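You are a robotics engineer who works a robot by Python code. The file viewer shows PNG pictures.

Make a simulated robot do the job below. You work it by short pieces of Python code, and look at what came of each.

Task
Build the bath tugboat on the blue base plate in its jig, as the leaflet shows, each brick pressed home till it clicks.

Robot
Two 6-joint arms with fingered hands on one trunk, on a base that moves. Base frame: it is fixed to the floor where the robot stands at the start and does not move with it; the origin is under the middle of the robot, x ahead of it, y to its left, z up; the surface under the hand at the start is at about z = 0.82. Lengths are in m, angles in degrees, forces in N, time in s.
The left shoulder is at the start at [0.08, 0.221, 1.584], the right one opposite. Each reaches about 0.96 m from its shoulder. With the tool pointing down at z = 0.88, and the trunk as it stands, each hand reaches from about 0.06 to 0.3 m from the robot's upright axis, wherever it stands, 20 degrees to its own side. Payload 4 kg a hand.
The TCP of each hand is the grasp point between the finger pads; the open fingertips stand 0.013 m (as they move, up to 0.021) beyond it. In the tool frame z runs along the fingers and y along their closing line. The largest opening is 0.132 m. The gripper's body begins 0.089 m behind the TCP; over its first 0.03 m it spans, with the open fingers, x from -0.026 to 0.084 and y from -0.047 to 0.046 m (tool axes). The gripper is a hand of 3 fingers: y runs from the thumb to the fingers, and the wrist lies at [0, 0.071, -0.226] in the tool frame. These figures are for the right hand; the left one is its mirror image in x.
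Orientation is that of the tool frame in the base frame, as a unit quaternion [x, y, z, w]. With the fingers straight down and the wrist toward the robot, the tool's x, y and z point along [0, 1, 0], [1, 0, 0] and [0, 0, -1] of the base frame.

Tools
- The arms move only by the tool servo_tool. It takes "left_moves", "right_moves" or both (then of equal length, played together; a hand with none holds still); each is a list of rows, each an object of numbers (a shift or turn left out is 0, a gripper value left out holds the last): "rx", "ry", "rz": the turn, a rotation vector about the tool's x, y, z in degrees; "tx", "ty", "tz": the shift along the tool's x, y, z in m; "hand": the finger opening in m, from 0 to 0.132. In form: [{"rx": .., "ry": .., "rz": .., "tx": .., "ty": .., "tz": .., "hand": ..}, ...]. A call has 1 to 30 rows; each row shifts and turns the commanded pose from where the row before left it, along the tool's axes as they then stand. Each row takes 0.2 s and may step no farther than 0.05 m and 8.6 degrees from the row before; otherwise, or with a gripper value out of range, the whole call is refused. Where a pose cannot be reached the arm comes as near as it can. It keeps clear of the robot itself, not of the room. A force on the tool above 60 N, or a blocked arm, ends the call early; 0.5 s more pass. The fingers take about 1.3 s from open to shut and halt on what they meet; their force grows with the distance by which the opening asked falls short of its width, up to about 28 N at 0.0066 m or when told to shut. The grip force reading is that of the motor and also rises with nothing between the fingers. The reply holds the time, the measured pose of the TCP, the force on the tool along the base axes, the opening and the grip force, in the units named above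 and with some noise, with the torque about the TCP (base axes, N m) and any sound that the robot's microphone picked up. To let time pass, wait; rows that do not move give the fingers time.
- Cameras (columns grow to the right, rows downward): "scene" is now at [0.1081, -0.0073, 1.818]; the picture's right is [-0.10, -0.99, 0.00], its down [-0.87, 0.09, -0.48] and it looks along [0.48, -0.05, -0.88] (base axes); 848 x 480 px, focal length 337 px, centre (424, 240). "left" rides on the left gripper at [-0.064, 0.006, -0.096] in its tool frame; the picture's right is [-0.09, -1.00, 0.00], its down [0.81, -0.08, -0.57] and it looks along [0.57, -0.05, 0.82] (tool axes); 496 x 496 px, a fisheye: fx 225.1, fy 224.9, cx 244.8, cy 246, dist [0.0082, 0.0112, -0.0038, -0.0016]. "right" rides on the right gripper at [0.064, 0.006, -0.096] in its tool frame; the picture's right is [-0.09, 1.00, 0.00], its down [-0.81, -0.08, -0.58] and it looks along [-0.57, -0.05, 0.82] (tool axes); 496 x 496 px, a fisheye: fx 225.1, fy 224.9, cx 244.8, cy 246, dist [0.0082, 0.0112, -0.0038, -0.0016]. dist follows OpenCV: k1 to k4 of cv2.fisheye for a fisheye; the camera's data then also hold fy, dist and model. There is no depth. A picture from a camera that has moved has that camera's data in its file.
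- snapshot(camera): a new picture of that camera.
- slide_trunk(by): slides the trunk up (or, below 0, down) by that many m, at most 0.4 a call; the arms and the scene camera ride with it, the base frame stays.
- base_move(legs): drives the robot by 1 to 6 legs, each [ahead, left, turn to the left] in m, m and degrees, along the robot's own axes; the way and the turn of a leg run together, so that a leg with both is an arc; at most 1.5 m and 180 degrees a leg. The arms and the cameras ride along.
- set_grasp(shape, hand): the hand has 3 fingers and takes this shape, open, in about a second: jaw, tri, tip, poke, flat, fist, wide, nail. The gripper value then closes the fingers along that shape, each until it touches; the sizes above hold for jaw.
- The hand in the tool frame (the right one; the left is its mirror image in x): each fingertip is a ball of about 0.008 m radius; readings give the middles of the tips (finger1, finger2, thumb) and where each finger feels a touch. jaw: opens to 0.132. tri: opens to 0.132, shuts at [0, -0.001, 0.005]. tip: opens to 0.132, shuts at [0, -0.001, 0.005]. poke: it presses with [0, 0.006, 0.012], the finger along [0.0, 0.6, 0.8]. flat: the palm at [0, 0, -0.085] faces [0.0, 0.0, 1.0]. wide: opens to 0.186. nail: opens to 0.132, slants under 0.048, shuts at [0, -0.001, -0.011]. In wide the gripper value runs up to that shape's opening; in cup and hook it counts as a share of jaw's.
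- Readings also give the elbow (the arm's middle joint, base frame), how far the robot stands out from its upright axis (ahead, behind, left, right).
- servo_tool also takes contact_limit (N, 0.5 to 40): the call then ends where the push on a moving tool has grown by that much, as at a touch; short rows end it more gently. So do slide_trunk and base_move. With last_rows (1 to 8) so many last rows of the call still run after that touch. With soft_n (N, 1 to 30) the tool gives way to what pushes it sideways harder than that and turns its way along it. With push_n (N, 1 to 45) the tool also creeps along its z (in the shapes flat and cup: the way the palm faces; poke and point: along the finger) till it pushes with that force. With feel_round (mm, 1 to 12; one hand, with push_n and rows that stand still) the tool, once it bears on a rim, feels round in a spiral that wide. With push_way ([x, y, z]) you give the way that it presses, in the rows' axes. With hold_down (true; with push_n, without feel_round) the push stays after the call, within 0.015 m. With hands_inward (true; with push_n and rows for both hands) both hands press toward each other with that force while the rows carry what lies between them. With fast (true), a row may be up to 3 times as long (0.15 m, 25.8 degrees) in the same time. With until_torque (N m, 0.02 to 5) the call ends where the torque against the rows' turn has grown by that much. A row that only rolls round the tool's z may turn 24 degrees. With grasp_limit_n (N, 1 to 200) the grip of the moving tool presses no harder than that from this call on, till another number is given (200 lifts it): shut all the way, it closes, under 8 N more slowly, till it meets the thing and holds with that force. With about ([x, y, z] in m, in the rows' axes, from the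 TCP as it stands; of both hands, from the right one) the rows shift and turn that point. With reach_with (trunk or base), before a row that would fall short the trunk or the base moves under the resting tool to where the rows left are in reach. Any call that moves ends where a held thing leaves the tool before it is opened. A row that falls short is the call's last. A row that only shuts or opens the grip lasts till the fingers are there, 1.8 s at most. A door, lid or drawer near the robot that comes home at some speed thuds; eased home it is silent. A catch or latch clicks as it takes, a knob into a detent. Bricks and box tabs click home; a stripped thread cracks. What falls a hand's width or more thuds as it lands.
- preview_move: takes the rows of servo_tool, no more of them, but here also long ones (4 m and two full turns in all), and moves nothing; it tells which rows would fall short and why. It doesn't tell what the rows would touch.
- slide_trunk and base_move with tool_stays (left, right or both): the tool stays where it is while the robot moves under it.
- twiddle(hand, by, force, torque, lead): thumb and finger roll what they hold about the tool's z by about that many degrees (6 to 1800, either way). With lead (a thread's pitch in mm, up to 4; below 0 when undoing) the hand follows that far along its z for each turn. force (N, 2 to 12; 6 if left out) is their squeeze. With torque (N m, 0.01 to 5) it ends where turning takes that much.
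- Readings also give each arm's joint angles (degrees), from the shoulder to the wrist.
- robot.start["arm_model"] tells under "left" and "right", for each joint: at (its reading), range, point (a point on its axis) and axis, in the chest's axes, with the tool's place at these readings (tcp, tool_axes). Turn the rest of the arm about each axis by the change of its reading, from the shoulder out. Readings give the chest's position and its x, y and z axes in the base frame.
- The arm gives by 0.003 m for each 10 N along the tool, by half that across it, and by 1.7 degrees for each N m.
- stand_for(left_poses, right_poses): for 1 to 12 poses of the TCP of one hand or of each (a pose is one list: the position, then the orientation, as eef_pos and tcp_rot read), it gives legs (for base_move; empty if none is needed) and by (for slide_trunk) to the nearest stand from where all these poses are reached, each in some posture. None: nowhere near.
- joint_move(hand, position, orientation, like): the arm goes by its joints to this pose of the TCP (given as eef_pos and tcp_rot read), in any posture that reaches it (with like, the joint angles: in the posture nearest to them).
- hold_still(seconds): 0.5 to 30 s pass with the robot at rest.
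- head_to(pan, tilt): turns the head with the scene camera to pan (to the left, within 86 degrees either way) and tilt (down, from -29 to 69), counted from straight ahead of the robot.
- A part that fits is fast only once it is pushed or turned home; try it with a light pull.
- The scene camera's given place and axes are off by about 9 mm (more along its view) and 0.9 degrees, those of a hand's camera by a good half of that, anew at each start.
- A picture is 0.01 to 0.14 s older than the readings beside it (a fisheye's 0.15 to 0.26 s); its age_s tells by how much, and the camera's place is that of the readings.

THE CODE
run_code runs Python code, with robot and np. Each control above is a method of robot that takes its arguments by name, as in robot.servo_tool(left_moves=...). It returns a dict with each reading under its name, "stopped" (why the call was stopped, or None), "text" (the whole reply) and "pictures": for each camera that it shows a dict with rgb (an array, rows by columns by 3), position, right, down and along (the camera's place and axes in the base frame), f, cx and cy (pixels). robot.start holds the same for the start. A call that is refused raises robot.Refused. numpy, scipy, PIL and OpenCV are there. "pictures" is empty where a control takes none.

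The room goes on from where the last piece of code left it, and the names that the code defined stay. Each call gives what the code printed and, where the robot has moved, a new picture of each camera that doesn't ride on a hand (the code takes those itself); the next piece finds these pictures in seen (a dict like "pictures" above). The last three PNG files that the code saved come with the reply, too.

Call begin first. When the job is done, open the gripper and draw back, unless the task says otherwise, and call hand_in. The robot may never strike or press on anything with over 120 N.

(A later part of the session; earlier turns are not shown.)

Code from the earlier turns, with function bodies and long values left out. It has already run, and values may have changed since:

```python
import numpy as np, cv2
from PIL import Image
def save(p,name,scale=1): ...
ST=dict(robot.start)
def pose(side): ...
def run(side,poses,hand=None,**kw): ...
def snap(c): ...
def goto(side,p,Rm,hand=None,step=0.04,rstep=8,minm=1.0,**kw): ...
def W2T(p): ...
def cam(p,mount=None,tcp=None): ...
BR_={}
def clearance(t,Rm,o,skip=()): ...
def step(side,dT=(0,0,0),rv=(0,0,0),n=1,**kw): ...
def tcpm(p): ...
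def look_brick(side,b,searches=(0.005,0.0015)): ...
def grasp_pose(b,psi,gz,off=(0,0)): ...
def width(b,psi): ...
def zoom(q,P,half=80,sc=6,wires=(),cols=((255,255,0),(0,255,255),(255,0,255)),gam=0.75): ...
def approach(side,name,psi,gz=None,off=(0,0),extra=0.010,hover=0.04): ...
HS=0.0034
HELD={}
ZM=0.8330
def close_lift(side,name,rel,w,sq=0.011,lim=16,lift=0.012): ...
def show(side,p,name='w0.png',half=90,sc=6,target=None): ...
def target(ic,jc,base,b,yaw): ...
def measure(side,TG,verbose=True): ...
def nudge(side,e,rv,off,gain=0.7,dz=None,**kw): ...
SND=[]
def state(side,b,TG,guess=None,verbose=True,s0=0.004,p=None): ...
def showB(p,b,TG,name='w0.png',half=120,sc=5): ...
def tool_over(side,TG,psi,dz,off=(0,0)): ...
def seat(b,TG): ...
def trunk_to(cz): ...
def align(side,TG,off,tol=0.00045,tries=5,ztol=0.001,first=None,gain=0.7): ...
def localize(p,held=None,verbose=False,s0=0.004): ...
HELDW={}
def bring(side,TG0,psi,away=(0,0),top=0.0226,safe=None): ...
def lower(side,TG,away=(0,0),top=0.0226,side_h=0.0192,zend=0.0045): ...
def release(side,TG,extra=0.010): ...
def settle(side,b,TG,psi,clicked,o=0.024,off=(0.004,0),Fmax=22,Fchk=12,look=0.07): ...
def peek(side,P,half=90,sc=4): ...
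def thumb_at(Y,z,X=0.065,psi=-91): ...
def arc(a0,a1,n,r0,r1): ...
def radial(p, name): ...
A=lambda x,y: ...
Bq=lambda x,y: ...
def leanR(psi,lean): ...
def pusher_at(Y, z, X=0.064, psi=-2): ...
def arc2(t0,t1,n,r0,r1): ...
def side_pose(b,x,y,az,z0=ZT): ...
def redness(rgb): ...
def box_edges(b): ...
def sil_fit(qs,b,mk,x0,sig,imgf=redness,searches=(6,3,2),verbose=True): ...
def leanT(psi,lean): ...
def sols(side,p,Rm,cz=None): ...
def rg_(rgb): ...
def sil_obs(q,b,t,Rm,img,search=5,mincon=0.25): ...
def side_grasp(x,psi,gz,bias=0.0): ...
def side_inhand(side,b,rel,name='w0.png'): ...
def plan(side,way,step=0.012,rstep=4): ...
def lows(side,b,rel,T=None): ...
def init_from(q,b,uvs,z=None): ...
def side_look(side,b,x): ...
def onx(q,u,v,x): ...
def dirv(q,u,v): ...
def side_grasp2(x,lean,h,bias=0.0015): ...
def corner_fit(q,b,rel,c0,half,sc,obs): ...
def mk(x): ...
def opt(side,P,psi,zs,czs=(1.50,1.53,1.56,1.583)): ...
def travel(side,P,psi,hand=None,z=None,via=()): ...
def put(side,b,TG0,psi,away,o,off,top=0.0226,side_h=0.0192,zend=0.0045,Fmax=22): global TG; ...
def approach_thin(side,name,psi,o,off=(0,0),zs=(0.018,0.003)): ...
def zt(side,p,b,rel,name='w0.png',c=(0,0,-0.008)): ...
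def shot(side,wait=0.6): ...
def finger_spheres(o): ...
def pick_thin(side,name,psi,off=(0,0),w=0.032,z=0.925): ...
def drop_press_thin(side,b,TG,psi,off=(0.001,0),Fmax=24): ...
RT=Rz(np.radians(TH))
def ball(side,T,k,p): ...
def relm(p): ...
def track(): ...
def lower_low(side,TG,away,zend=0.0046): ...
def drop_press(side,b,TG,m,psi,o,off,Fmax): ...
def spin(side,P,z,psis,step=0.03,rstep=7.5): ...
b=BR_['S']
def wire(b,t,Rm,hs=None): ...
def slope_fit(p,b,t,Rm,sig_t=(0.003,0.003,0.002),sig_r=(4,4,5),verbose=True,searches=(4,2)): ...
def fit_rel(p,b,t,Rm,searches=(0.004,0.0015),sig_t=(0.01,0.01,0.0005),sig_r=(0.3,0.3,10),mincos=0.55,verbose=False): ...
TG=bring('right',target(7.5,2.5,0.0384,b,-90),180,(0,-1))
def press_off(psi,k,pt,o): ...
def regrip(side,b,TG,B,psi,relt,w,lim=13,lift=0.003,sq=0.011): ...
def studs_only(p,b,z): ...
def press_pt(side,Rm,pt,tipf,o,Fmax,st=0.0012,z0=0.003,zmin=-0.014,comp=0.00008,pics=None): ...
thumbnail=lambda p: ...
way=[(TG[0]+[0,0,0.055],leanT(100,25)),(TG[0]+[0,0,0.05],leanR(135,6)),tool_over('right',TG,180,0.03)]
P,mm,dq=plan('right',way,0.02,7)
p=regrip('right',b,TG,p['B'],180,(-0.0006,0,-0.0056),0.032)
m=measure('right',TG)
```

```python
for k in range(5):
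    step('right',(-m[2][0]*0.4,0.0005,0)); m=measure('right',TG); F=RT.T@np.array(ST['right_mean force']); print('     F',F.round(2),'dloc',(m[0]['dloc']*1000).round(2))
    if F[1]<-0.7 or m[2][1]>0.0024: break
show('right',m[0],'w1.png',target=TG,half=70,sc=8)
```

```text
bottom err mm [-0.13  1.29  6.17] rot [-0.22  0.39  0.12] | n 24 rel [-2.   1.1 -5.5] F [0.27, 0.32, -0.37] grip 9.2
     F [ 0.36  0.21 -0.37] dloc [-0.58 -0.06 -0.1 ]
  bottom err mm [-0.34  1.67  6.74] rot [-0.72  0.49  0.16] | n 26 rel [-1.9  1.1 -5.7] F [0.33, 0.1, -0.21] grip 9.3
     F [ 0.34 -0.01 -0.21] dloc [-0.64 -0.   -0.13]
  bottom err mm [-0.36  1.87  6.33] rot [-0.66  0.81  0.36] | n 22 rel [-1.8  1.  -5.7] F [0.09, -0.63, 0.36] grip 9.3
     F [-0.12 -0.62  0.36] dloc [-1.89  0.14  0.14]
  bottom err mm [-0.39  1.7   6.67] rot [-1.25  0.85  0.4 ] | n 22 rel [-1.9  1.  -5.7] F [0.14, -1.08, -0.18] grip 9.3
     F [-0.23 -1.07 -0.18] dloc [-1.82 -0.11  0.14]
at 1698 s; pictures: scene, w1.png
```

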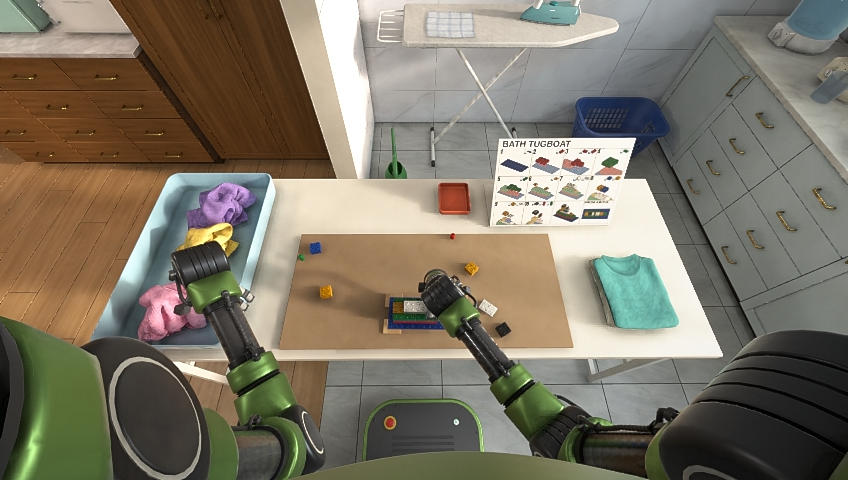

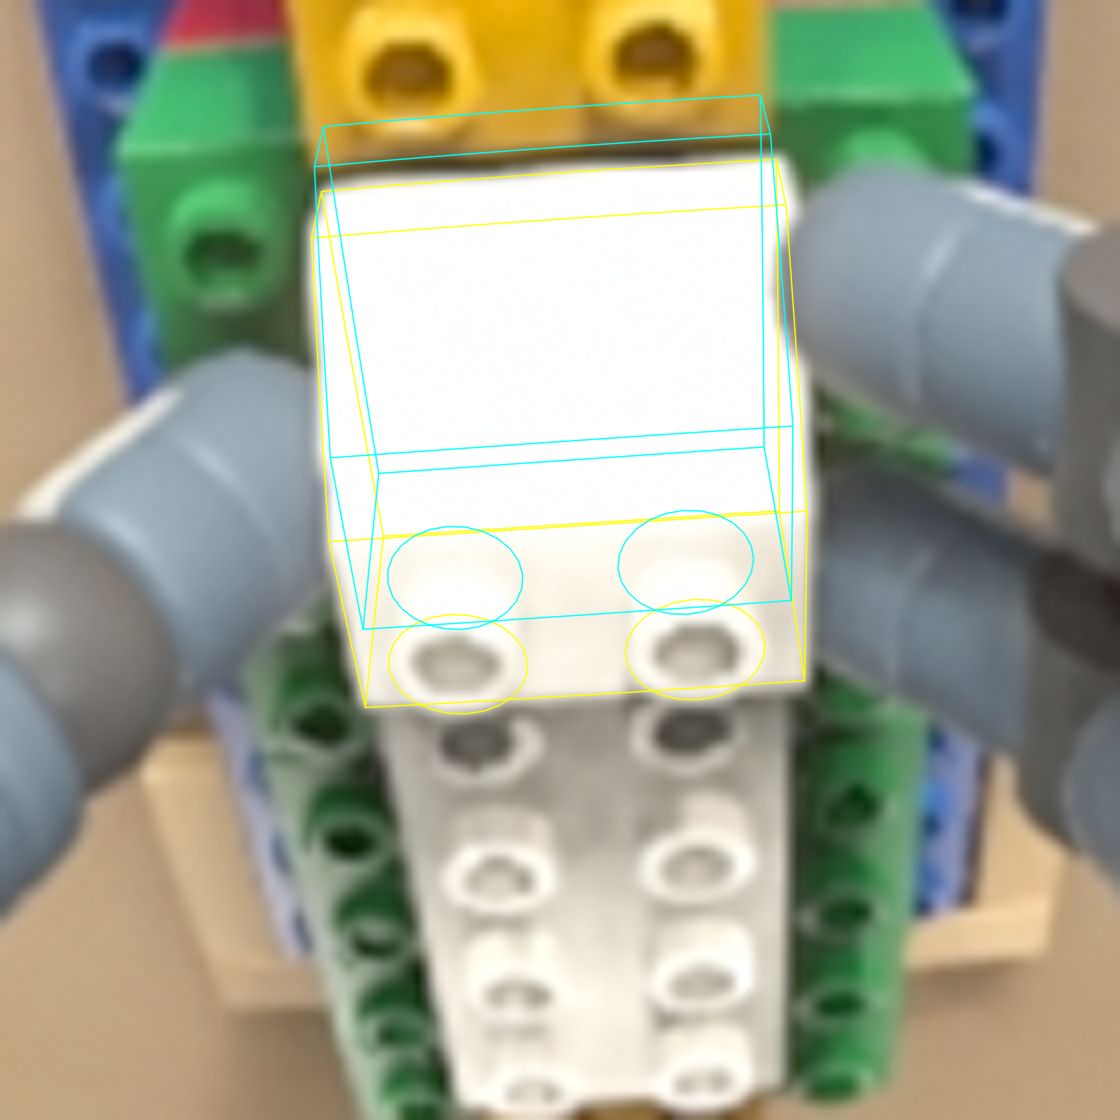

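```python
for k in range(8):
    step('right',(-m[2][0]*0.5,-0.0001 if F[1]<-1.2 else 0,-0.0009)); m=measure('right',TG); F=RT.T@np.array(ST['right_mean force']); print('     F',F.round(2),'dloc',(m[0]['dloc']*1000).round(2))
    if F[2]>2.2 or m[2][2]<0.002: break
show('right',m[0],'w1.png',target=TG,half=70,sc=8)
```

```text
bottom err mm [0.29 1.92 6.02] rot [-0.75  1.07  0.49] | n 23 rel [-1.8  1.  -5.6] F [-0.07, -1.6, 0.22] grip 9.5
     F [-0.6  -1.49  0.22] dloc [-1.61  0.02 -0.94]
  bottom err mm [0.42 2.29 4.69] rot [0.47 0.92 0.35] | n 22 rel [-1.7  0.9 -5.7] F [0.64, -1.18, 0.26] grip 8.8
     F [ 0.21 -1.33  0.26] dloc [-1.75 -0.92 -0.39]
  bottom err mm [0.34 2.75 3.28] rot [1.37 0.61 0.48] | n 22 rel [-1.9  0.9 -5.4] F [0.42, -1.51, 0.19] grip 9.2
     F [-0.1  -1.56  0.19] dloc [-1.57 -0.33 -0.51]
  bottom err mm [0.34 3.11 2.86] rot [2.57 0.41 0.54] | n 22 rel [-1.7  0.9 -5.4] F [0.75, -1.32, 0.47] grip 8.8
     F [ 0.27 -1.49  0.47] dloc [-1.58 -0.44 -0.53]
  bottom err mm [0.53 3.13 1.49] rot [2.88 0.17 0.47] | n 22 rel [-2.   0.9 -5.3] F [0.19, 0.57, 1.52] grip 9.2
     F [0.37 0.48 1.52] dloc [-0.77 -0.81 -0.45]
at 1705 s; pictures: scene, w1.png
```

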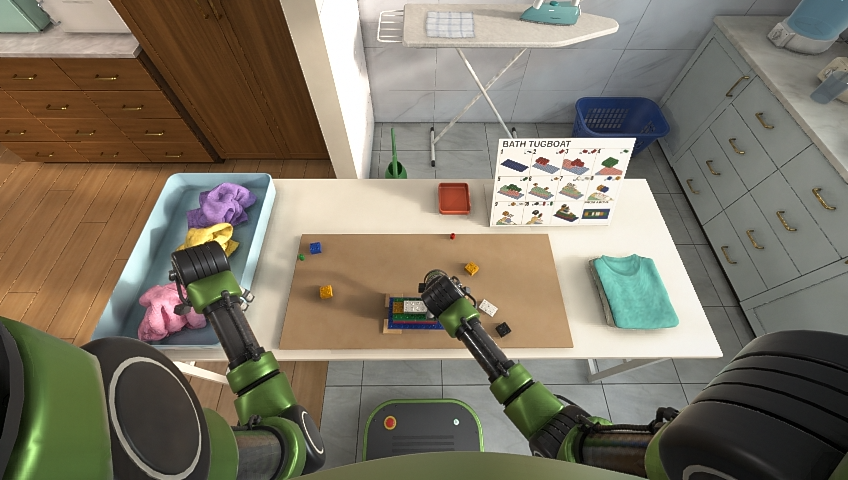

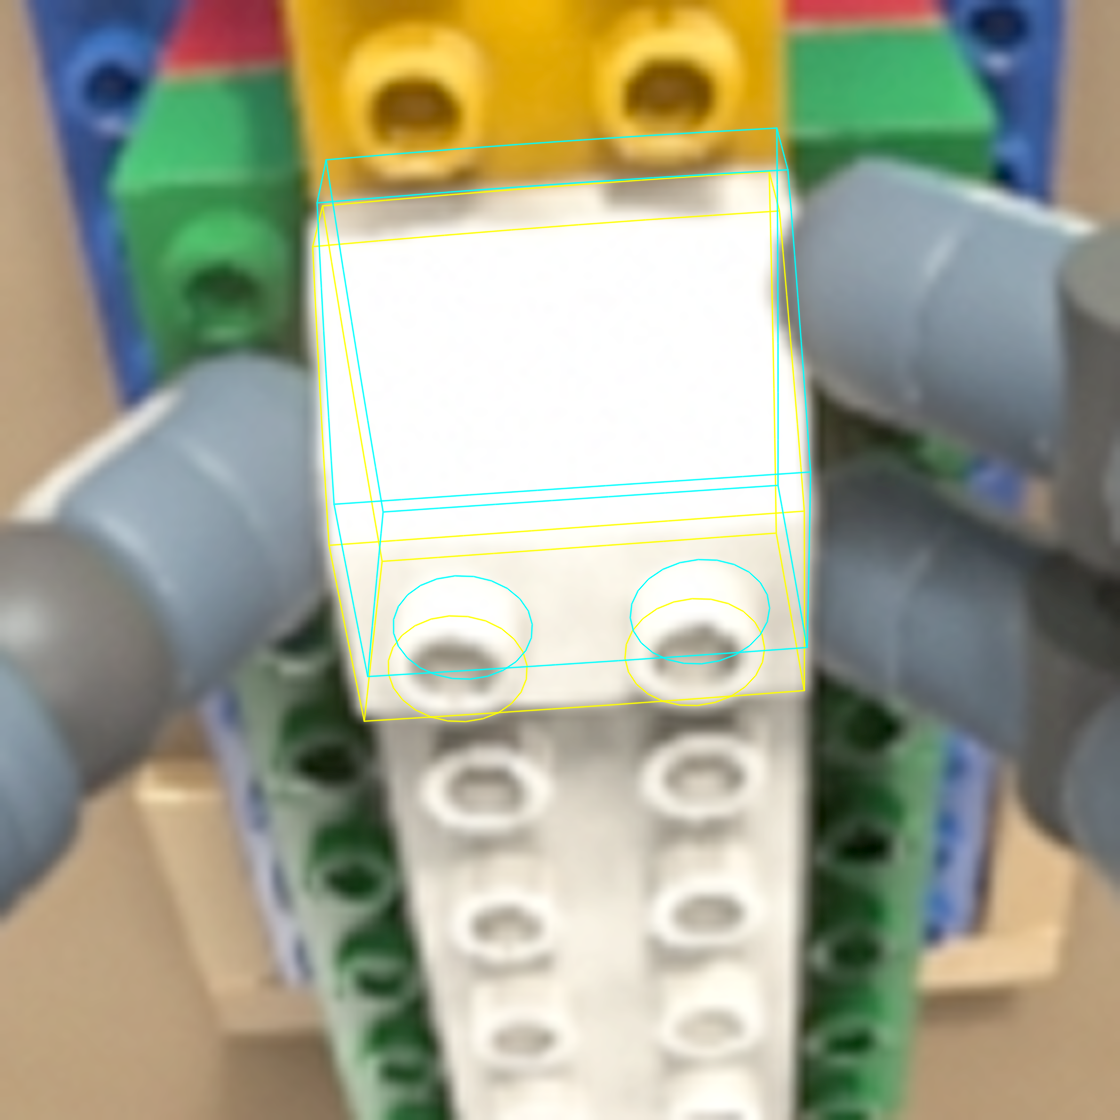

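```python
n0=len(SND)
for k in range(5):
    step('right',(-0.0004 if k==0 else 0,0,-0.0009)); m=measure('right',TG); F=RT.T@np.array(ST['right_mean force']); print('     F',F.round(2),ST.get('right_touch'))
    if F[2]>7.5 or len(SND)>n0: break
step('right',(0,0,0.0015),n=2)
ck,p,e,rv=release('right',TG); print(ck); showB(p,b,TG,half=70,sc=8); studs_only(p,b,0.003)
```

```text
bottom err mm [0.54 3.43 1.27] rot [ 3.6  -0.17  0.49] | n 22 rel [-2.   0.7 -5.6] F [1.58, 1.48, 2.57] grip 13.1
     F [1.98 0.87 2.57] [[0.0103, 0.0164, 0.0062], [-0.0113, 0.0155, 0.0047], [0.0009, -0.0167, 0.0058]]
  bottom err mm [0.7  3.56 0.99] rot [ 3.7  -0.83  0.44] | n 22 rel [-2.   1.1 -5.6] F [0.47, 1.34, 5.5] grip 12.8
     F [0.89 1.11 5.5 ] [[0.0113, 0.0165, 0.0047], [-0.0108, 0.0161, 0.005], [0.001, -0.018, 0.0052]]
  bottom err mm [0.67 3.64 0.96] rot [ 3.8  -0.82  0.57] | n 22 rel [-2.   1.  -5.7] F [1.23, 0.93, 6.48] grip 13.3
     F [1.47 0.47 6.48] [[0.0113, 0.0173, 0.0052], [-0.011, 0.0165, 0.0055], [0.0006, -0.0169, 0.0057]]
  bottom err mm [0.71 3.67 0.94] rot [ 3.99 -1.32  0.51] | n 22 rel [-1.9  1.2 -5.9] F [0.87, 0.69, 8.16] grip 13.4
     F [1.05 0.36 8.16] [[0.0115, 0.0172, 0.0045], [-0.0107, 0.0161, 0.0051], [0.0015, -0.0171, 0.0057]]
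  S top err mm [0.13 1.3  1.87] rot [ 4.03  0.14 -0.02] | studs 2 res 0.34 nloc 26
False
  studs only at z=3.0: [[0.17, 0.76], [0.06, 0.56]]
at 1712 s; pictures: scene, w0.png
```

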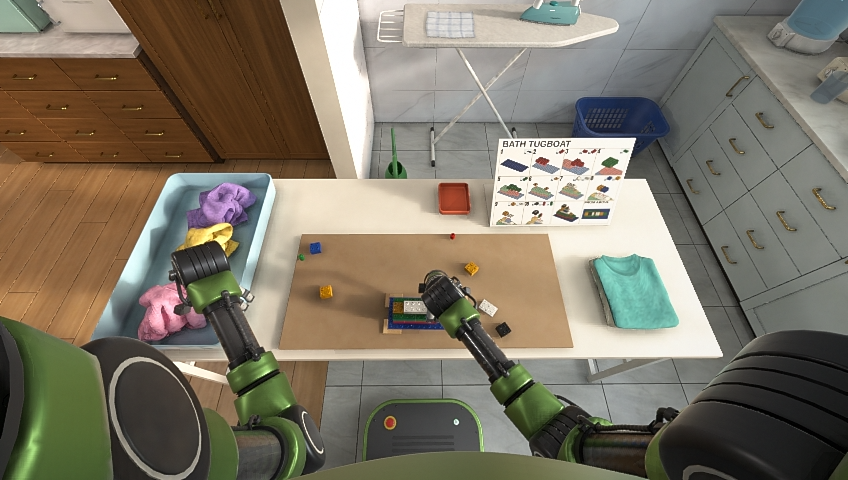

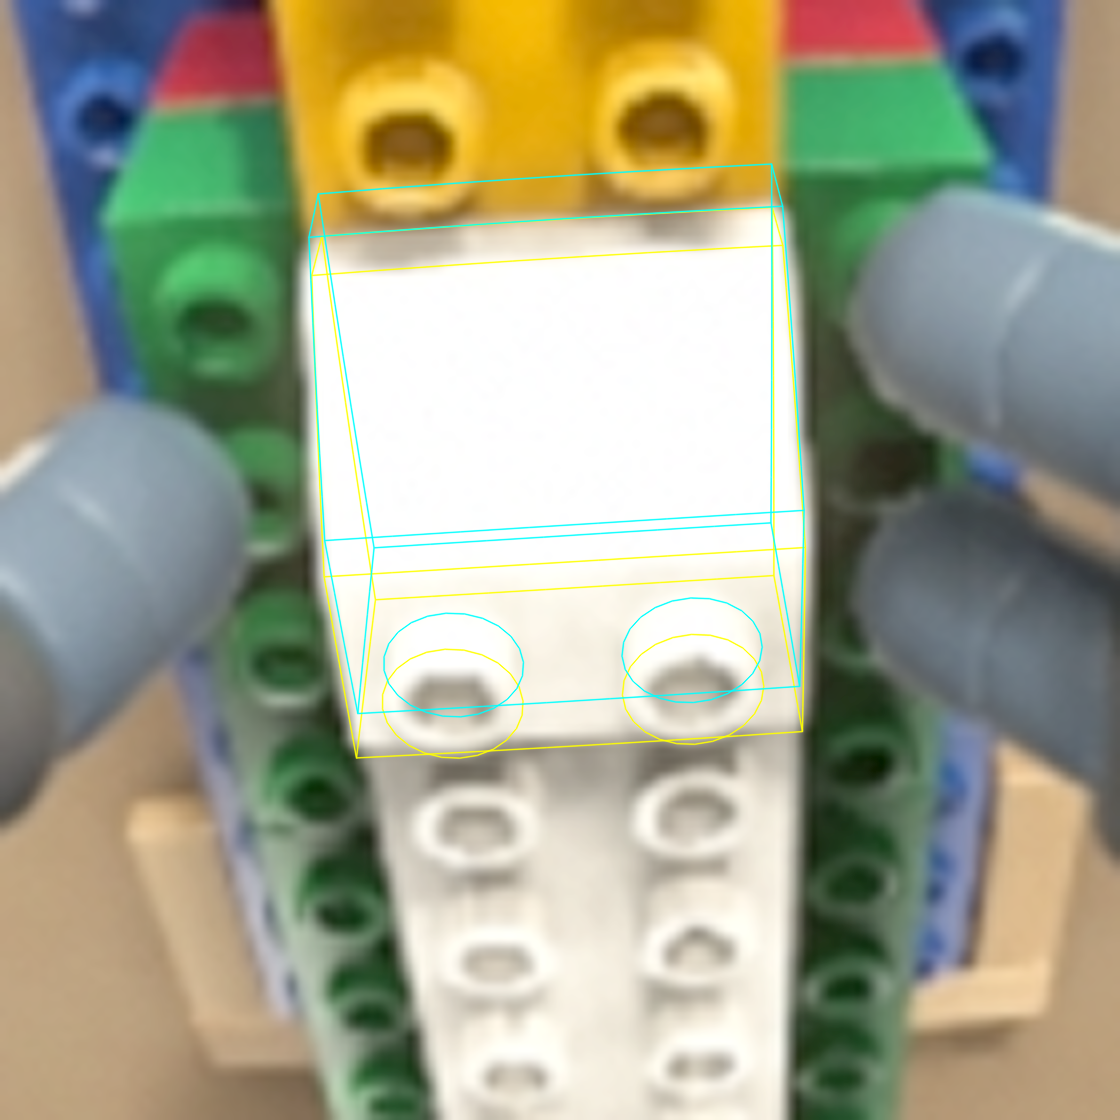

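```python
step('right',(0,0,TG[0][2]+0.03-pose('right')[0][2]),n=4)
Rm=leanR(180,2); pt=TG[0]+RT@[-0.0008,0.0015,0.004-0.0043]
ck=press_pt('right',Rm,pt,thumbnail,0.012,24); print(ck)
p=shot('right'); T=localize(p); q=cam(p,tcp=T); Image.fromarray(zoom(q,TG[0],90,6,[wire(b,*TG)])).save('w0.png')
```

```text
offset to go [  1.7  -0.3 -12.7] n 35
   offset to go [-1.6 -0.5 -0.9] n 35
   offset to go [-0.5  0.5 -3.2] n 35
  dz 1.6 F [ 0.2 -0.1  0.3] thumb [ -0.4 -14.9   4.4] touch None
  dz -0.1 F [-0.2 -0.2 -0.3] thumb [ -0.4 -14.9   4.4] touch None
  dz -1.0 F [-0.  -0.2 -0.1] thumb [ -0.4 -14.9   4.4] touch None
  dz -1.5 F [ 0.2  0.2 -0.2] thumb [ -0.4 -14.9   4.4] touch None
  dz -3.8 F [ 0.9 -0.1  3. ] thumb [ -0.4 -14.9   4.4] touch [None, None, [0.0008, -0.016, 0.0139]]
  dz -4.0 F [0.3 0.  4.1] thumb [ -0.4 -14.9   4.4] touch [None, None, [-0.0003, -0.0155, 0.0139]]
  dz -3.3 F [ 0.2 -0.4  6. ] thumb [ -0.1 -14.4   4. ] touch [None, None, [0.0008, -0.015, 0.0141]]
  dz -3.7 F [-0.2  0.3  8.2] thumb [  0.3 -15.5   3.8] touch [None, None, [0.0, -0.0163, 0.0137]]
  dz -4.6 F [-0.7 -0.1  8.3] thumb [  0.3 -15.5   3.8] touch [None, None, [0.0004, -0.0165, 0.0139]]
  dz -5.6 F [-1.   0.1  8.8] thumb [  0.3 -15.5   3.8] touch [None, None, [0.0, -0.0157, 0.0145]]
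  dz -5.7 F [-1.2 -2.   9.8] thumb [  0.3 -15.5   3.8] touch [None, None, [0.0002, -0.0154, 0.0144]]
  SOUND ['heard: click']
  dz -5.4 F [-1.1 -2.  13.5] thumb [  0.3 -15.5   3.8] touch [None, None, [0.0003, -0.0164, 0.0152]]
True
at 1731 s; pictures: scene, w0.png
```

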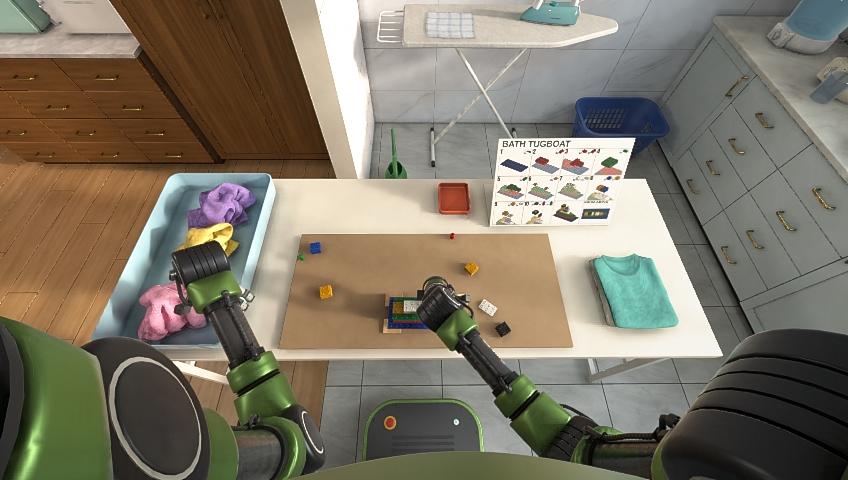

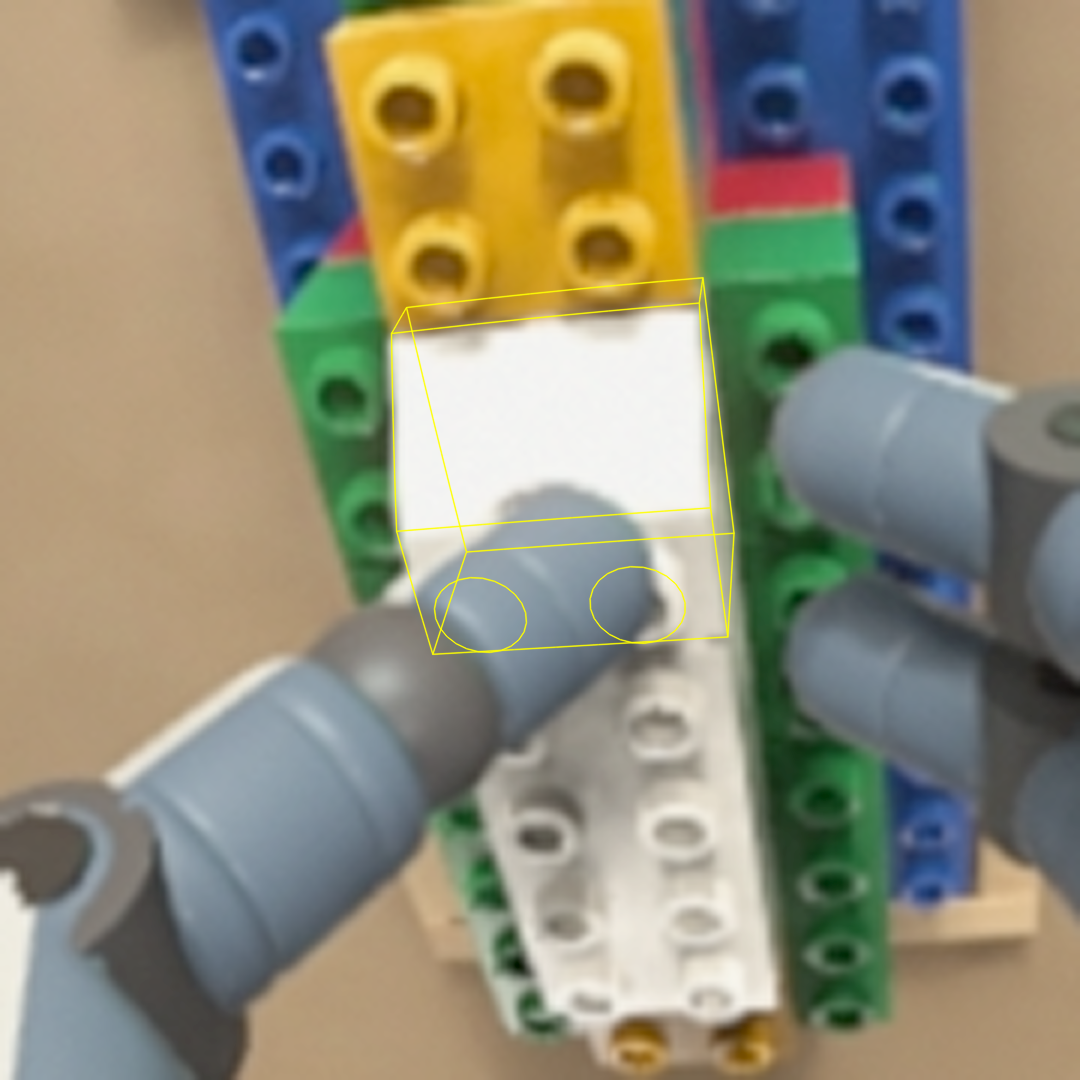

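```python
step('right',(0,0,0.006),n=3); step('right',(0,0,0.02),n=3); seat(b,TG)
goto('right',*tool_over('right',TG,180,0.03),hand=0.06); p=shot('right'); T=localize(p); showB_=zoom(cam(p,tcp=T),TG[0],110,4,[wire(b,*TG)]); Image.fromarray(showB_).save('w1.png'); studs_only(p,b,0.0); print(p['dloc'])
b=BR_['Y2']; travel('right',(b['x'],b['y']),134,0.042)
def pick2(side,name,psi,off=(0,0),gh=0.0168,lim=13,hover=0.04):
    b=BR_[name]; w=width(b,psi)
    p,rel=approach(side,name,psi,gz=b['z']-HS-b['h']+gh,off=off,hover=hover,extra=0.010)
    ok,p=close_lift(side,name,rel,w,sq=0.011,lim=lim,lift=0.012); HELDW[side]=w
    if not ok: show(side,p); raise RuntimeError('pick failed')
    return p
p=pick2('right','Y2',134); show('right',p,'w2.png',sc=4)
```

```text
studs only at z=0.0: [[0.15, 0.06], [0.06, 0.15]]
[-2.76075305e-04 -1.04723960e-04 -8.12536337e-05]
rows 8 min margin 37 max dq 5 q4 min 76 end [ -15.   11.    0.   76.  -37.  -71. -110.]
clearance (np.float64(0.07627677288106624), 'W2')
  studs 4 res 0.05 in tool mm [-0.14 -1.38 33.26] yaw 0.14 tilt(x,y) [0.16 0.24]
  studs 4 res 0.06 in tool mm [-0.21 -1.95 14.41] yaw 0.26 tilt(x,y) [-0.15 -0.1 ]
  studs 4 res 0.11 in tool mm [-0.32  1.42 -5.78] yaw -0.28 tilt(x,y) [-0.08 -0.12]
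  studs 4 res 0.09 in tool mm [ 0.02 -0.41 -6.51] yaw 0.59 tilt(x,y) [ 0.06 -0.06]
  studs 4 res 0.08 in tool mm [-0.8   0.19 -4.98] yaw -0.21 tilt(x,y) [ 0.14 -0.02]
grasp error mm [-0.82  0.19  0.82] zseen 0.8559
held z 0.8640 F [0.07 0.05 0.07] open 0.0291 grip 13.0 tips [[12.0, 22.1, 4.5], [-11.5, 21.2, 4.9], [0.2, -23.3, 2.9]] touch [[0.0116, 0.0151, 0.0049], [-0.0125, 0.0149, 0.0047], [-0.0006, -0.0163, 0.0025]]
  studs 4 res 0.04 in tool mm [-0.52 -0.21 -5.93] yaw -0.69 tilt(x,y) [0.79 1.96]
at 1748 s; pictures: scene, w1.png, w2.png
```

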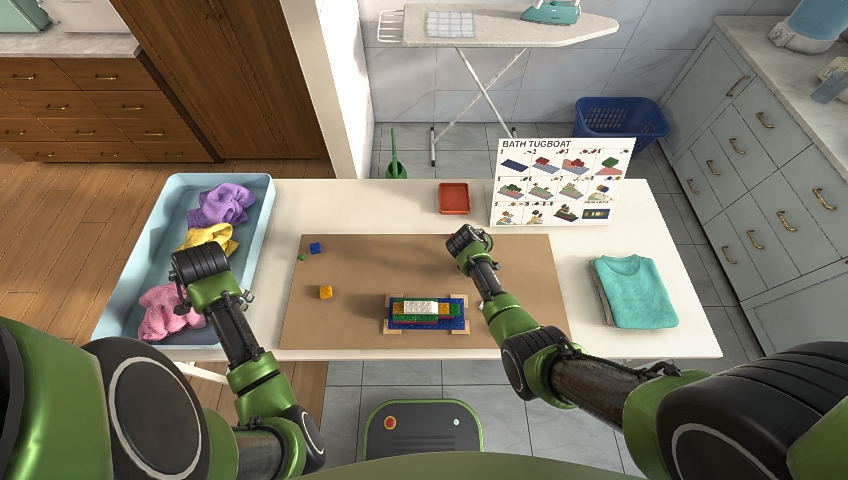

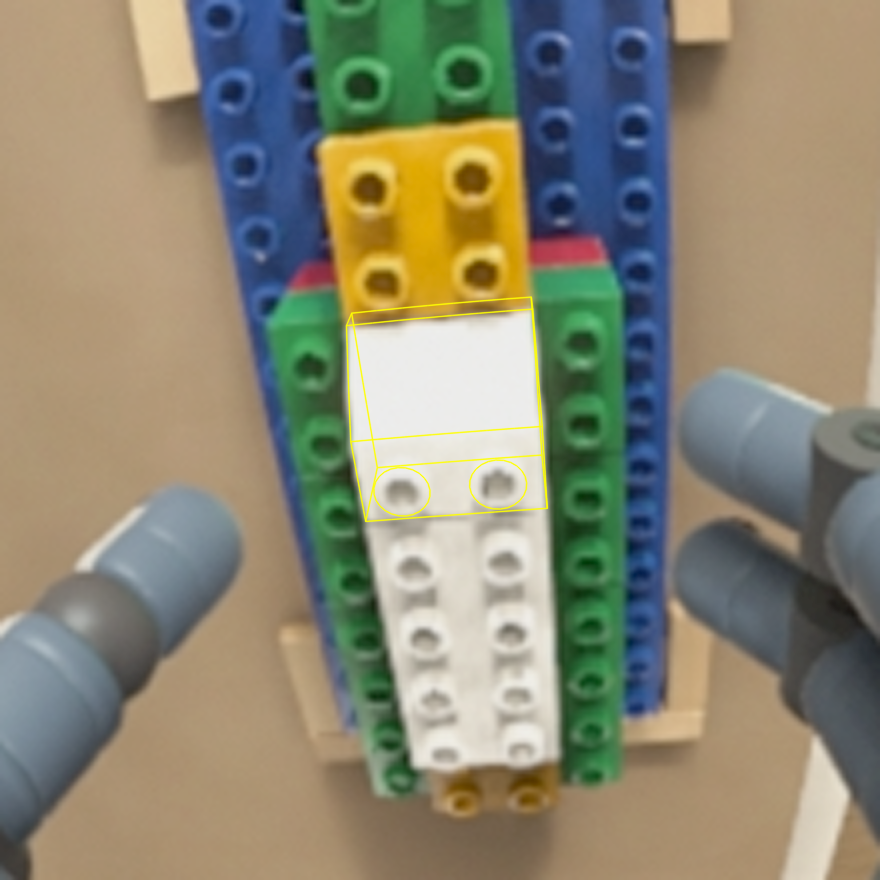

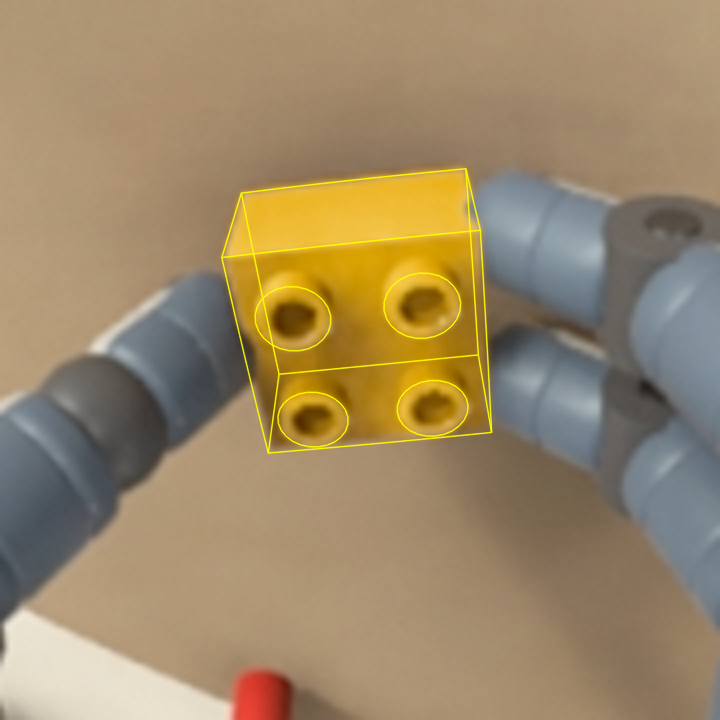

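```python
def start_in(side,TG,m,Fmax=9.5,n=9):
    n0=len(SND)
    for k in range(n):
        F=RT.T@np.array(ST[side+'_mean force']); lat=-m[2][:2]*0.4 if F[2]<1.0 else np.where(np.abs(F[:2])>0.8,F[:2],0)*0.0001
        step(side,(lat[0],lat[1],-0.0009)); m=measure(side,TG); F=RT.T@np.array(ST[side+'_mean force'])
        if F[2]>Fmax or len(SND)>n0 or m[2][2]<0.001 or abs(HELD[side][1][0][2]+0.0058)>0.0025: break
    if F[2]>4: step(side,(0,0,(F[2]-2)*0.0003),n=2)
    return m,len(SND)>n0
def put2(side,b,TG0,psi,away=(0,0),top=0.006,low=False,off=(0.001,0),Fmax=26):
    global TG
    TG=bring(side,TG0,psi,away,top)
    m=lower_low(side,TG,away,0.0052) if low else lower(side,TG,away,top,0.0192,0.005)
    if not(np.abs(m[2][:2]).max()<0.0009 and m[2][2]<0.0068): show(side,m[0],'w1.png',target=TG,half=120,sc=4); print('NOT RELEASED'); return False
    m,ck0=start_in(side,TG,m); show(side,m[0],'w1.png',target=TG,half=100,sc=4)
    ck,p,e,rv=release(side,TG); ck=ck or ck0; print('click so far',ck)
    if np.abs(e[:2]).max()<0.0009 and np.abs(rv).max()<4: return settle(side,b,TG,psi,ck,o=0.004,off=off,Fmax=Fmax)
    showB(p,b,TG); print('NOT PRESSED'); return False
put2('right',b,target(3.5,2.5,0.0576,b,0),180)
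```

```text
bottom err mm [ 0.46  1.84 16.89] rot [-0.83  0.77  0.08] | n 38 rel [-0.4 -0.9 -6.1] F [-0.14, 0.29, 0.27] grip 13.2
  bottom err mm [ 0.68 -0.1  12.27] rot [-0.18  0.57  0.19] | n 36 rel [-0.4 -0.9 -6.2] F [0.14, 0.06, 0.14] grip 13.0
  bottom err mm [ 0.52 -0.48  7.35] rot [-0.15  0.64  0.14] | n 33 rel [-0.4 -1.  -6.2] F [0.32, -0.15, -0.23] grip 13.0
  bottom err mm [-0.37 -0.8   5.61] rot [-0.21  0.26  0.19] | n 33 rel [-0.4 -1.  -6.2] F [-0.35, 0.19, -0.1] grip 12.7
  bottom err mm [-0.44 -0.    4.97] rot [-0.27  0.21  0.16] | n 34 rel [-0.4 -1.  -6.2] F [0.08, -0.12, 0.13] grip 13.3
  bottom err mm [ 0.19 -0.35  4.63] rot [-0.36  0.2   0.07] | n 33 rel [-0.3 -0.9 -6.2] F [-1.03, -0.52, 0.27] grip 12.7
  bottom err mm [ 0.14 -0.04  4.  ] rot [-0.82  0.21  0.29] | n 33 rel [-0.5 -1.  -6.2] F [-0.46, -1.71, 2.96] grip 13.0
  bottom err mm [ 0.2  -0.17  3.88] rot [-0.8   0.07  0.2 ] | n 33 rel [-0.5 -1.  -6.3] F [-0.65, -1.11, 3.35] grip 12.6
  bottom err mm [ 0.2  -0.33  3.85] rot [-0.71  0.03 -0.01] | n 33 rel [-0.3 -0.9 -6.8] F [-1.02, -1.11, 5.28] grip 12.2
  bottom err mm [ 0.16 -0.44  3.91] rot [-0.72 -0.01 -0.08] | n 33 rel [-0.2 -0.9 -7. ] F [-1.0, -1.65, 5.95] grip 13.4
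  bottom err mm [0.26 0.02 3.52] rot [-0.49 -0.06 -0.1 ] | n 33 rel [-0.5 -0.9 -6.8] F [-0.97, -1.93, 7.88] grip 12.8
  bottom err mm [0.26 0.15 3.28] rot [-0.43  0.05 -0.08] | n 33 rel [-0.6 -0.9 -6.7] F [-1.27, -1.89, 7.98] grip 13.2
  bottom err mm [ 0.11 -0.08  2.47] rot [-1.09  0.21 -0.15] | n 33 rel [-0.5 -1.  -6.9] F [-0.4, -1.75, 8.47] grip 13.1
  bottom err mm [ 0.04 -0.15  1.54] rot [-1.33  0.06 -0.17] | n 33 rel [-0.5 -1.  -6.9] F [0.29, -1.81, 8.49] grip 13.1
  Y2 top err mm [0.09 0.52 1.31] rot [-0.72 -0.12  0.14] | studs 4 res 0.05 nloc 34
click so far False
  SOUND ['heard: click']
  press: click True F [-1.46, -3.49, 13.25] tips [[12.1, 9.8, 4.7], [-12.2, 9.1, 4.6], [0.1, -10.7, 3.1]]
  Y2 top err mm [ 0.04 -0.43  1.17] rot [ 0.55  0.61 -0.27] | studs 4 res 0.10 nloc 41
  plate offset mm [ 1.4  0.8 -0.7]
  ==> Y2 clicked
at 1783 s; pictures: scene, w1.png, w0.png
```

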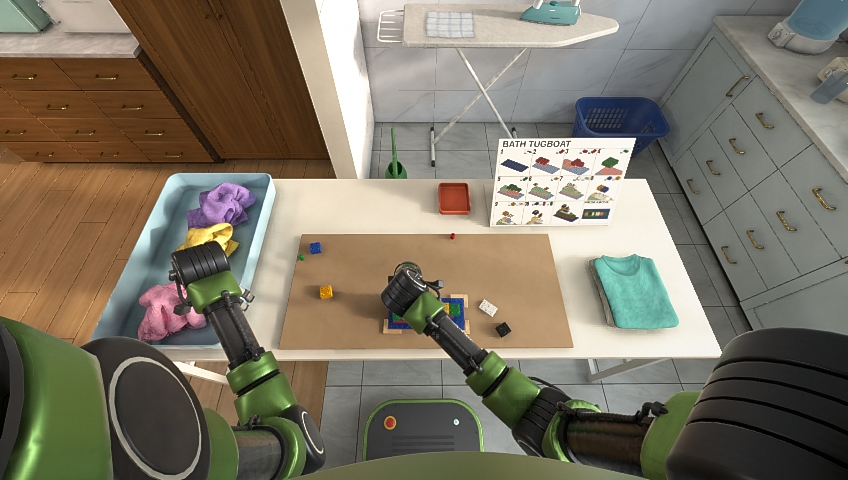

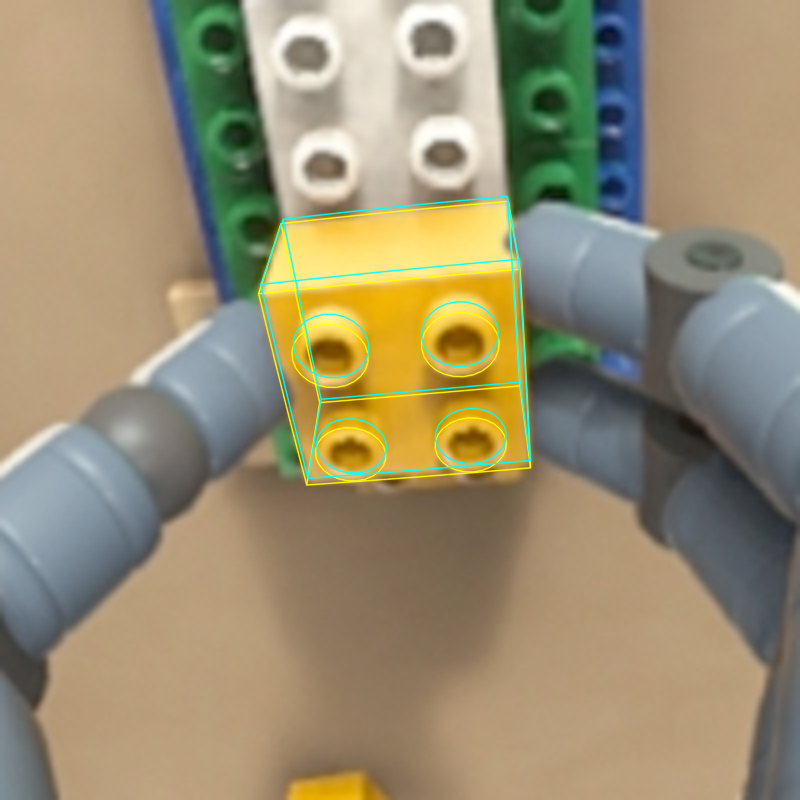

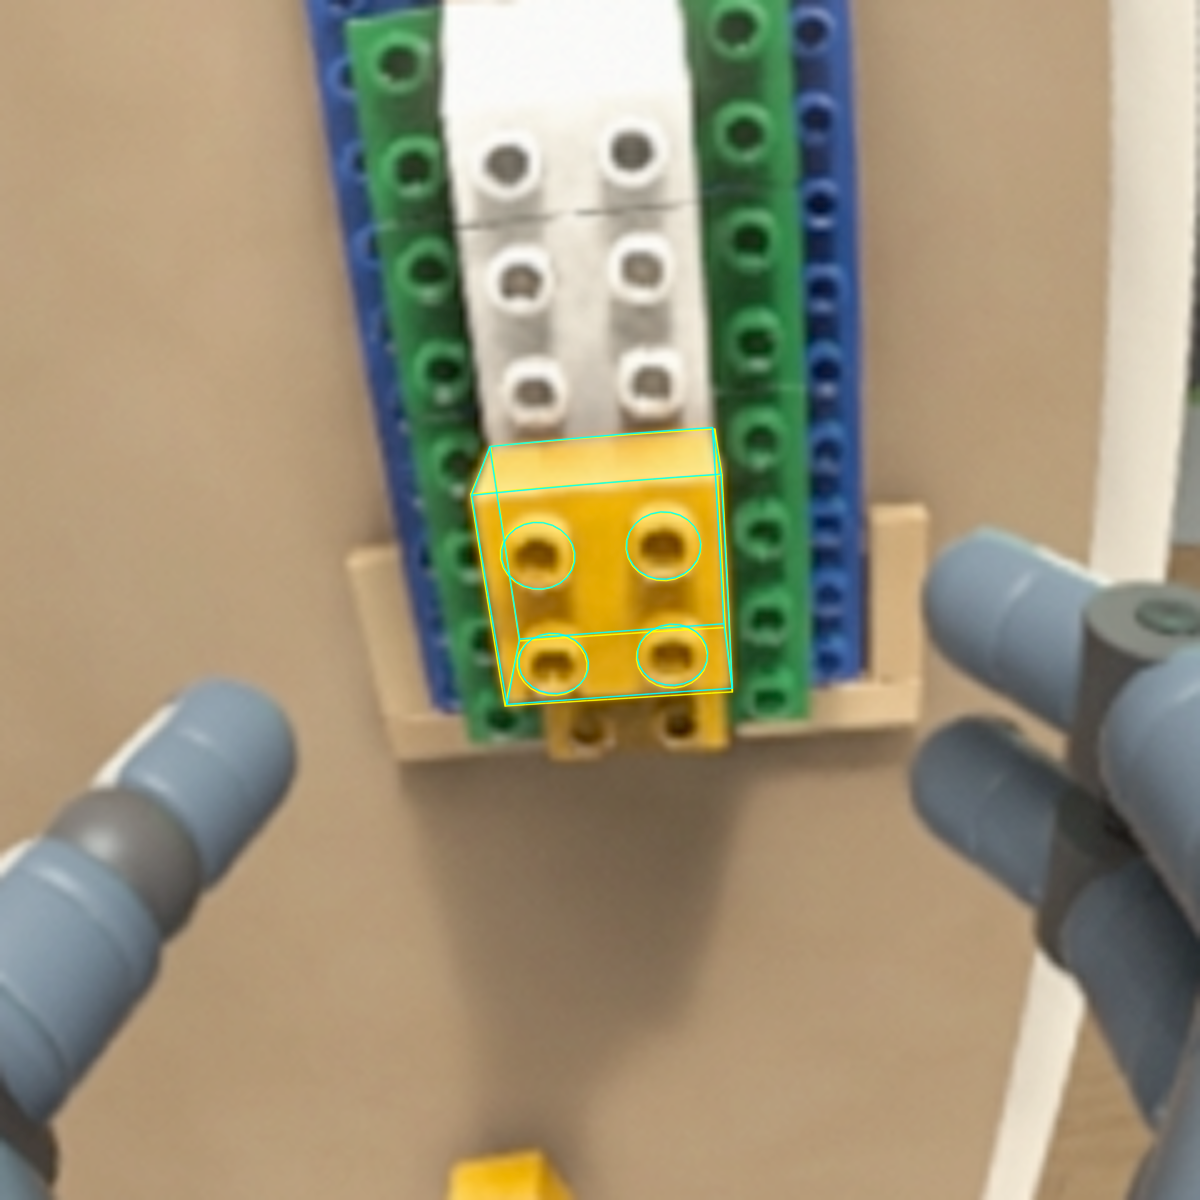

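```python
import inspect
print(W2T(pose('right')[0]),W2T(pose('left')[0]),ST['chest position'])
travel('right',(0.02,-0.29),135,z=1.0)
t,Rm=pose('right'); goto('right',t+[0,0,0.045],Rm,minm=-1)
print(W2T(pose('right')[0]),W2T(pose('left')[0]),ST['chest position'])
p=snap('scene'); save(p['rgb'],'s.png') if False else None
```

```text
[0.00119587 0.04874967 0.9513    ] [-0.03115393  0.47484789  1.0384    ] [0.3005, -0.2262, 1.578]
rows 12 min margin 34 max dq 6 q4 min 94 end [   5.  -11.    0.  111.  -27.  -70. -137.]
[ 0.02213719 -0.29080021  1.0456    ] [-0.03006924  0.47340794  1.0396    ] [0.3008, -0.2276, 1.5766]
at 1787 s; pictures: scene
```

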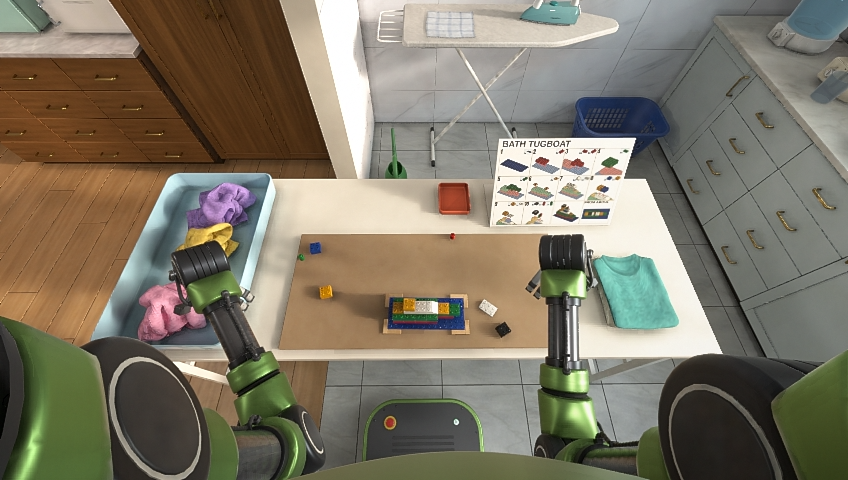

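```python
travel('left',(0.08,0.37),-77,0.042,z=1.04)
trunk_to(1.505)
print(W2T(pose('right')[0]),W2T(pose('left')[0]),ST['chest position'])
b=BR_['B']
G=grasp_pose(b,-77,ZM+0.0168,(0,0)); print(clearance(*G,0.042,('B',)))
travel('left',(b['x'],b['y']),-77,0.042,z=0.92)
p,T,rel=look_brick('left',b); print(b)
show('left',p)
```

```text
rows 5 min margin 12 max dq 12 q4 min 94 end [   9.   11.    0.   94.  -41. -103.  -97.]
[ 0.02188228 -0.29092278  0.9745    ] [0.08245101 0.37059125 0.9709    ] [0.3018, -0.2274, 1.5048]
(np.float64(0.009536106542511861), 'Lg')
rows 4 min margin 14 max dq 14 q4 min 51 end [  6.  33.   0.  51. -40. -90. -82.]
  studs 4 res 0.05 in tool mm [ 2.98 -0.96 62.44] yaw 0.93 tilt(x,y) [-0.05 -0.02]
{'n': 'B', 'nx': 2, 'ny': 2, 'kind': 'b', 'h': 0.0192, 'studs': array([[-0.008, -0.008,  0.   ],
       [-0.008,  0.008,  0.   ],
       [ 0.008, -0.008,  0.   ],
       [ 0.008,  0.008,  0.   ]]), 'x': np.float64(0.2138293030361578), 'y': np.float64(0.3638583189786276), 'z': 0.8555999999999999, 'yaw': np.float64(-77.80590146662334), 'on': 'mat', 'zseen': np.float64(0.8556711707200672)}
at 1792 s; pictures: scene, w0.png
```

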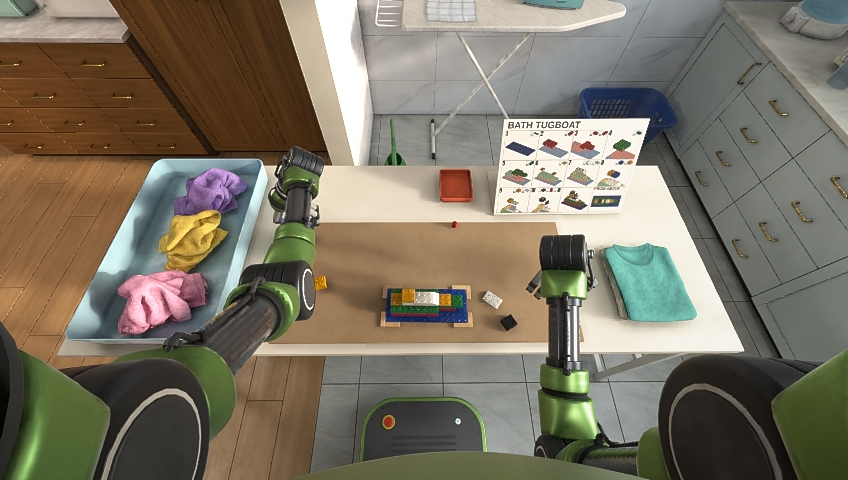

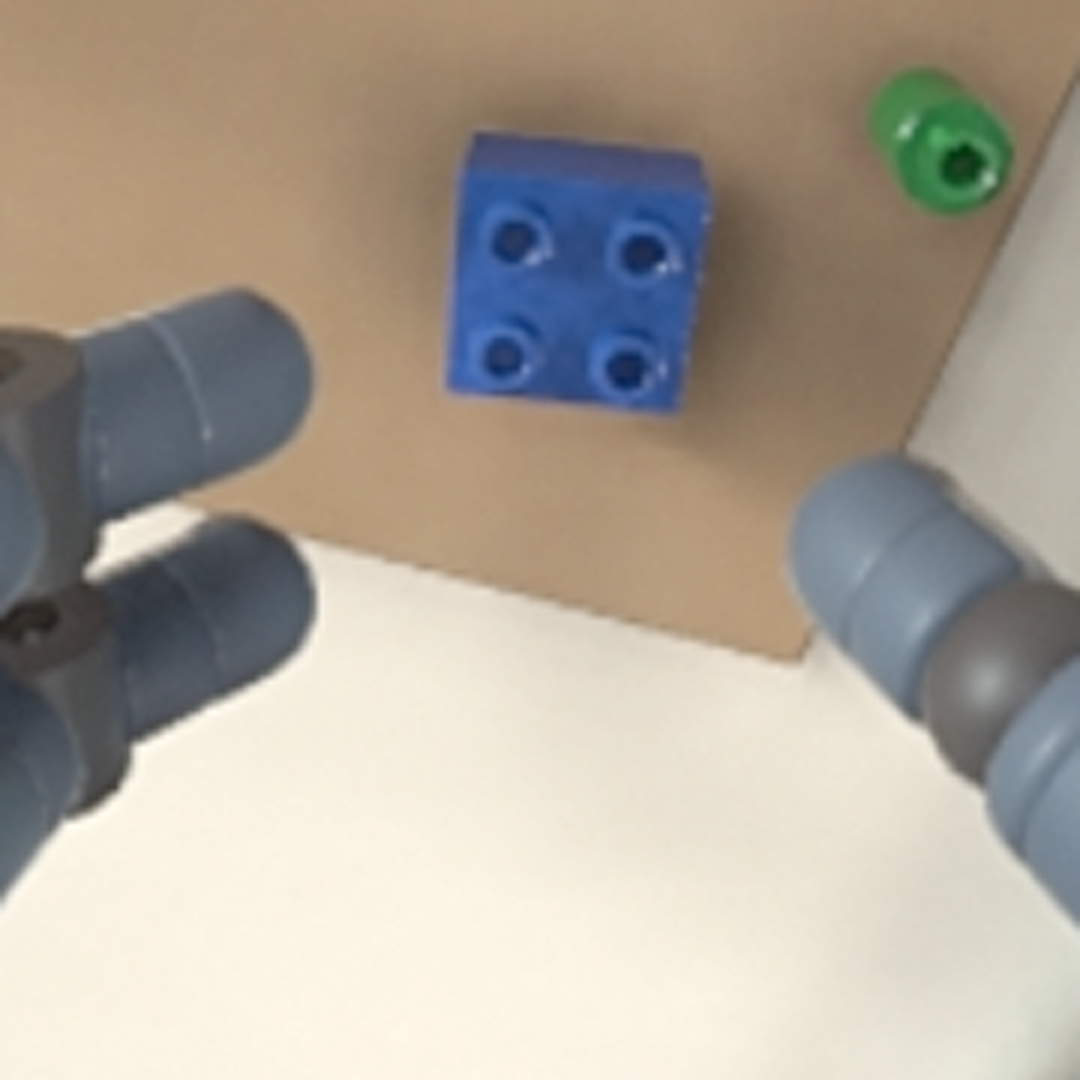

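```python
lg=BR_['Lg']; p,T,rel=look_brick('left',lg,searches=(0.008,0.002)); print(lg)
G=grasp_pose(BR_['B'],-77.8,ZM+0.0168,(0.0015,0)); print(clearance(*G,0.042,('B',)))
```

```text
  studs 1 res 0.00 in tool mm [-21.1  -47.16  62.58] yaw 13.13 tilt(x,y) [-0.1  -0.04]
{'n': 'Lg', 'nx': 1, 'ny': 1, 'kind': 'r', 'h': 0.0192, 'studs': array([[0., 0., 0.]]), 'x': np.float64(0.17965231705611792), 'y': np.float64(0.4033895583785582), 'z': 0.8555999999999999, 'yaw': np.float64(-1.0658141036401503e-14), 'on': 'mat', 'zseen': np.float64(0.8555967099898293)}
(np.float64(0.01145898439644592), 'Lg')
at 1793 s; pictures: scene
```

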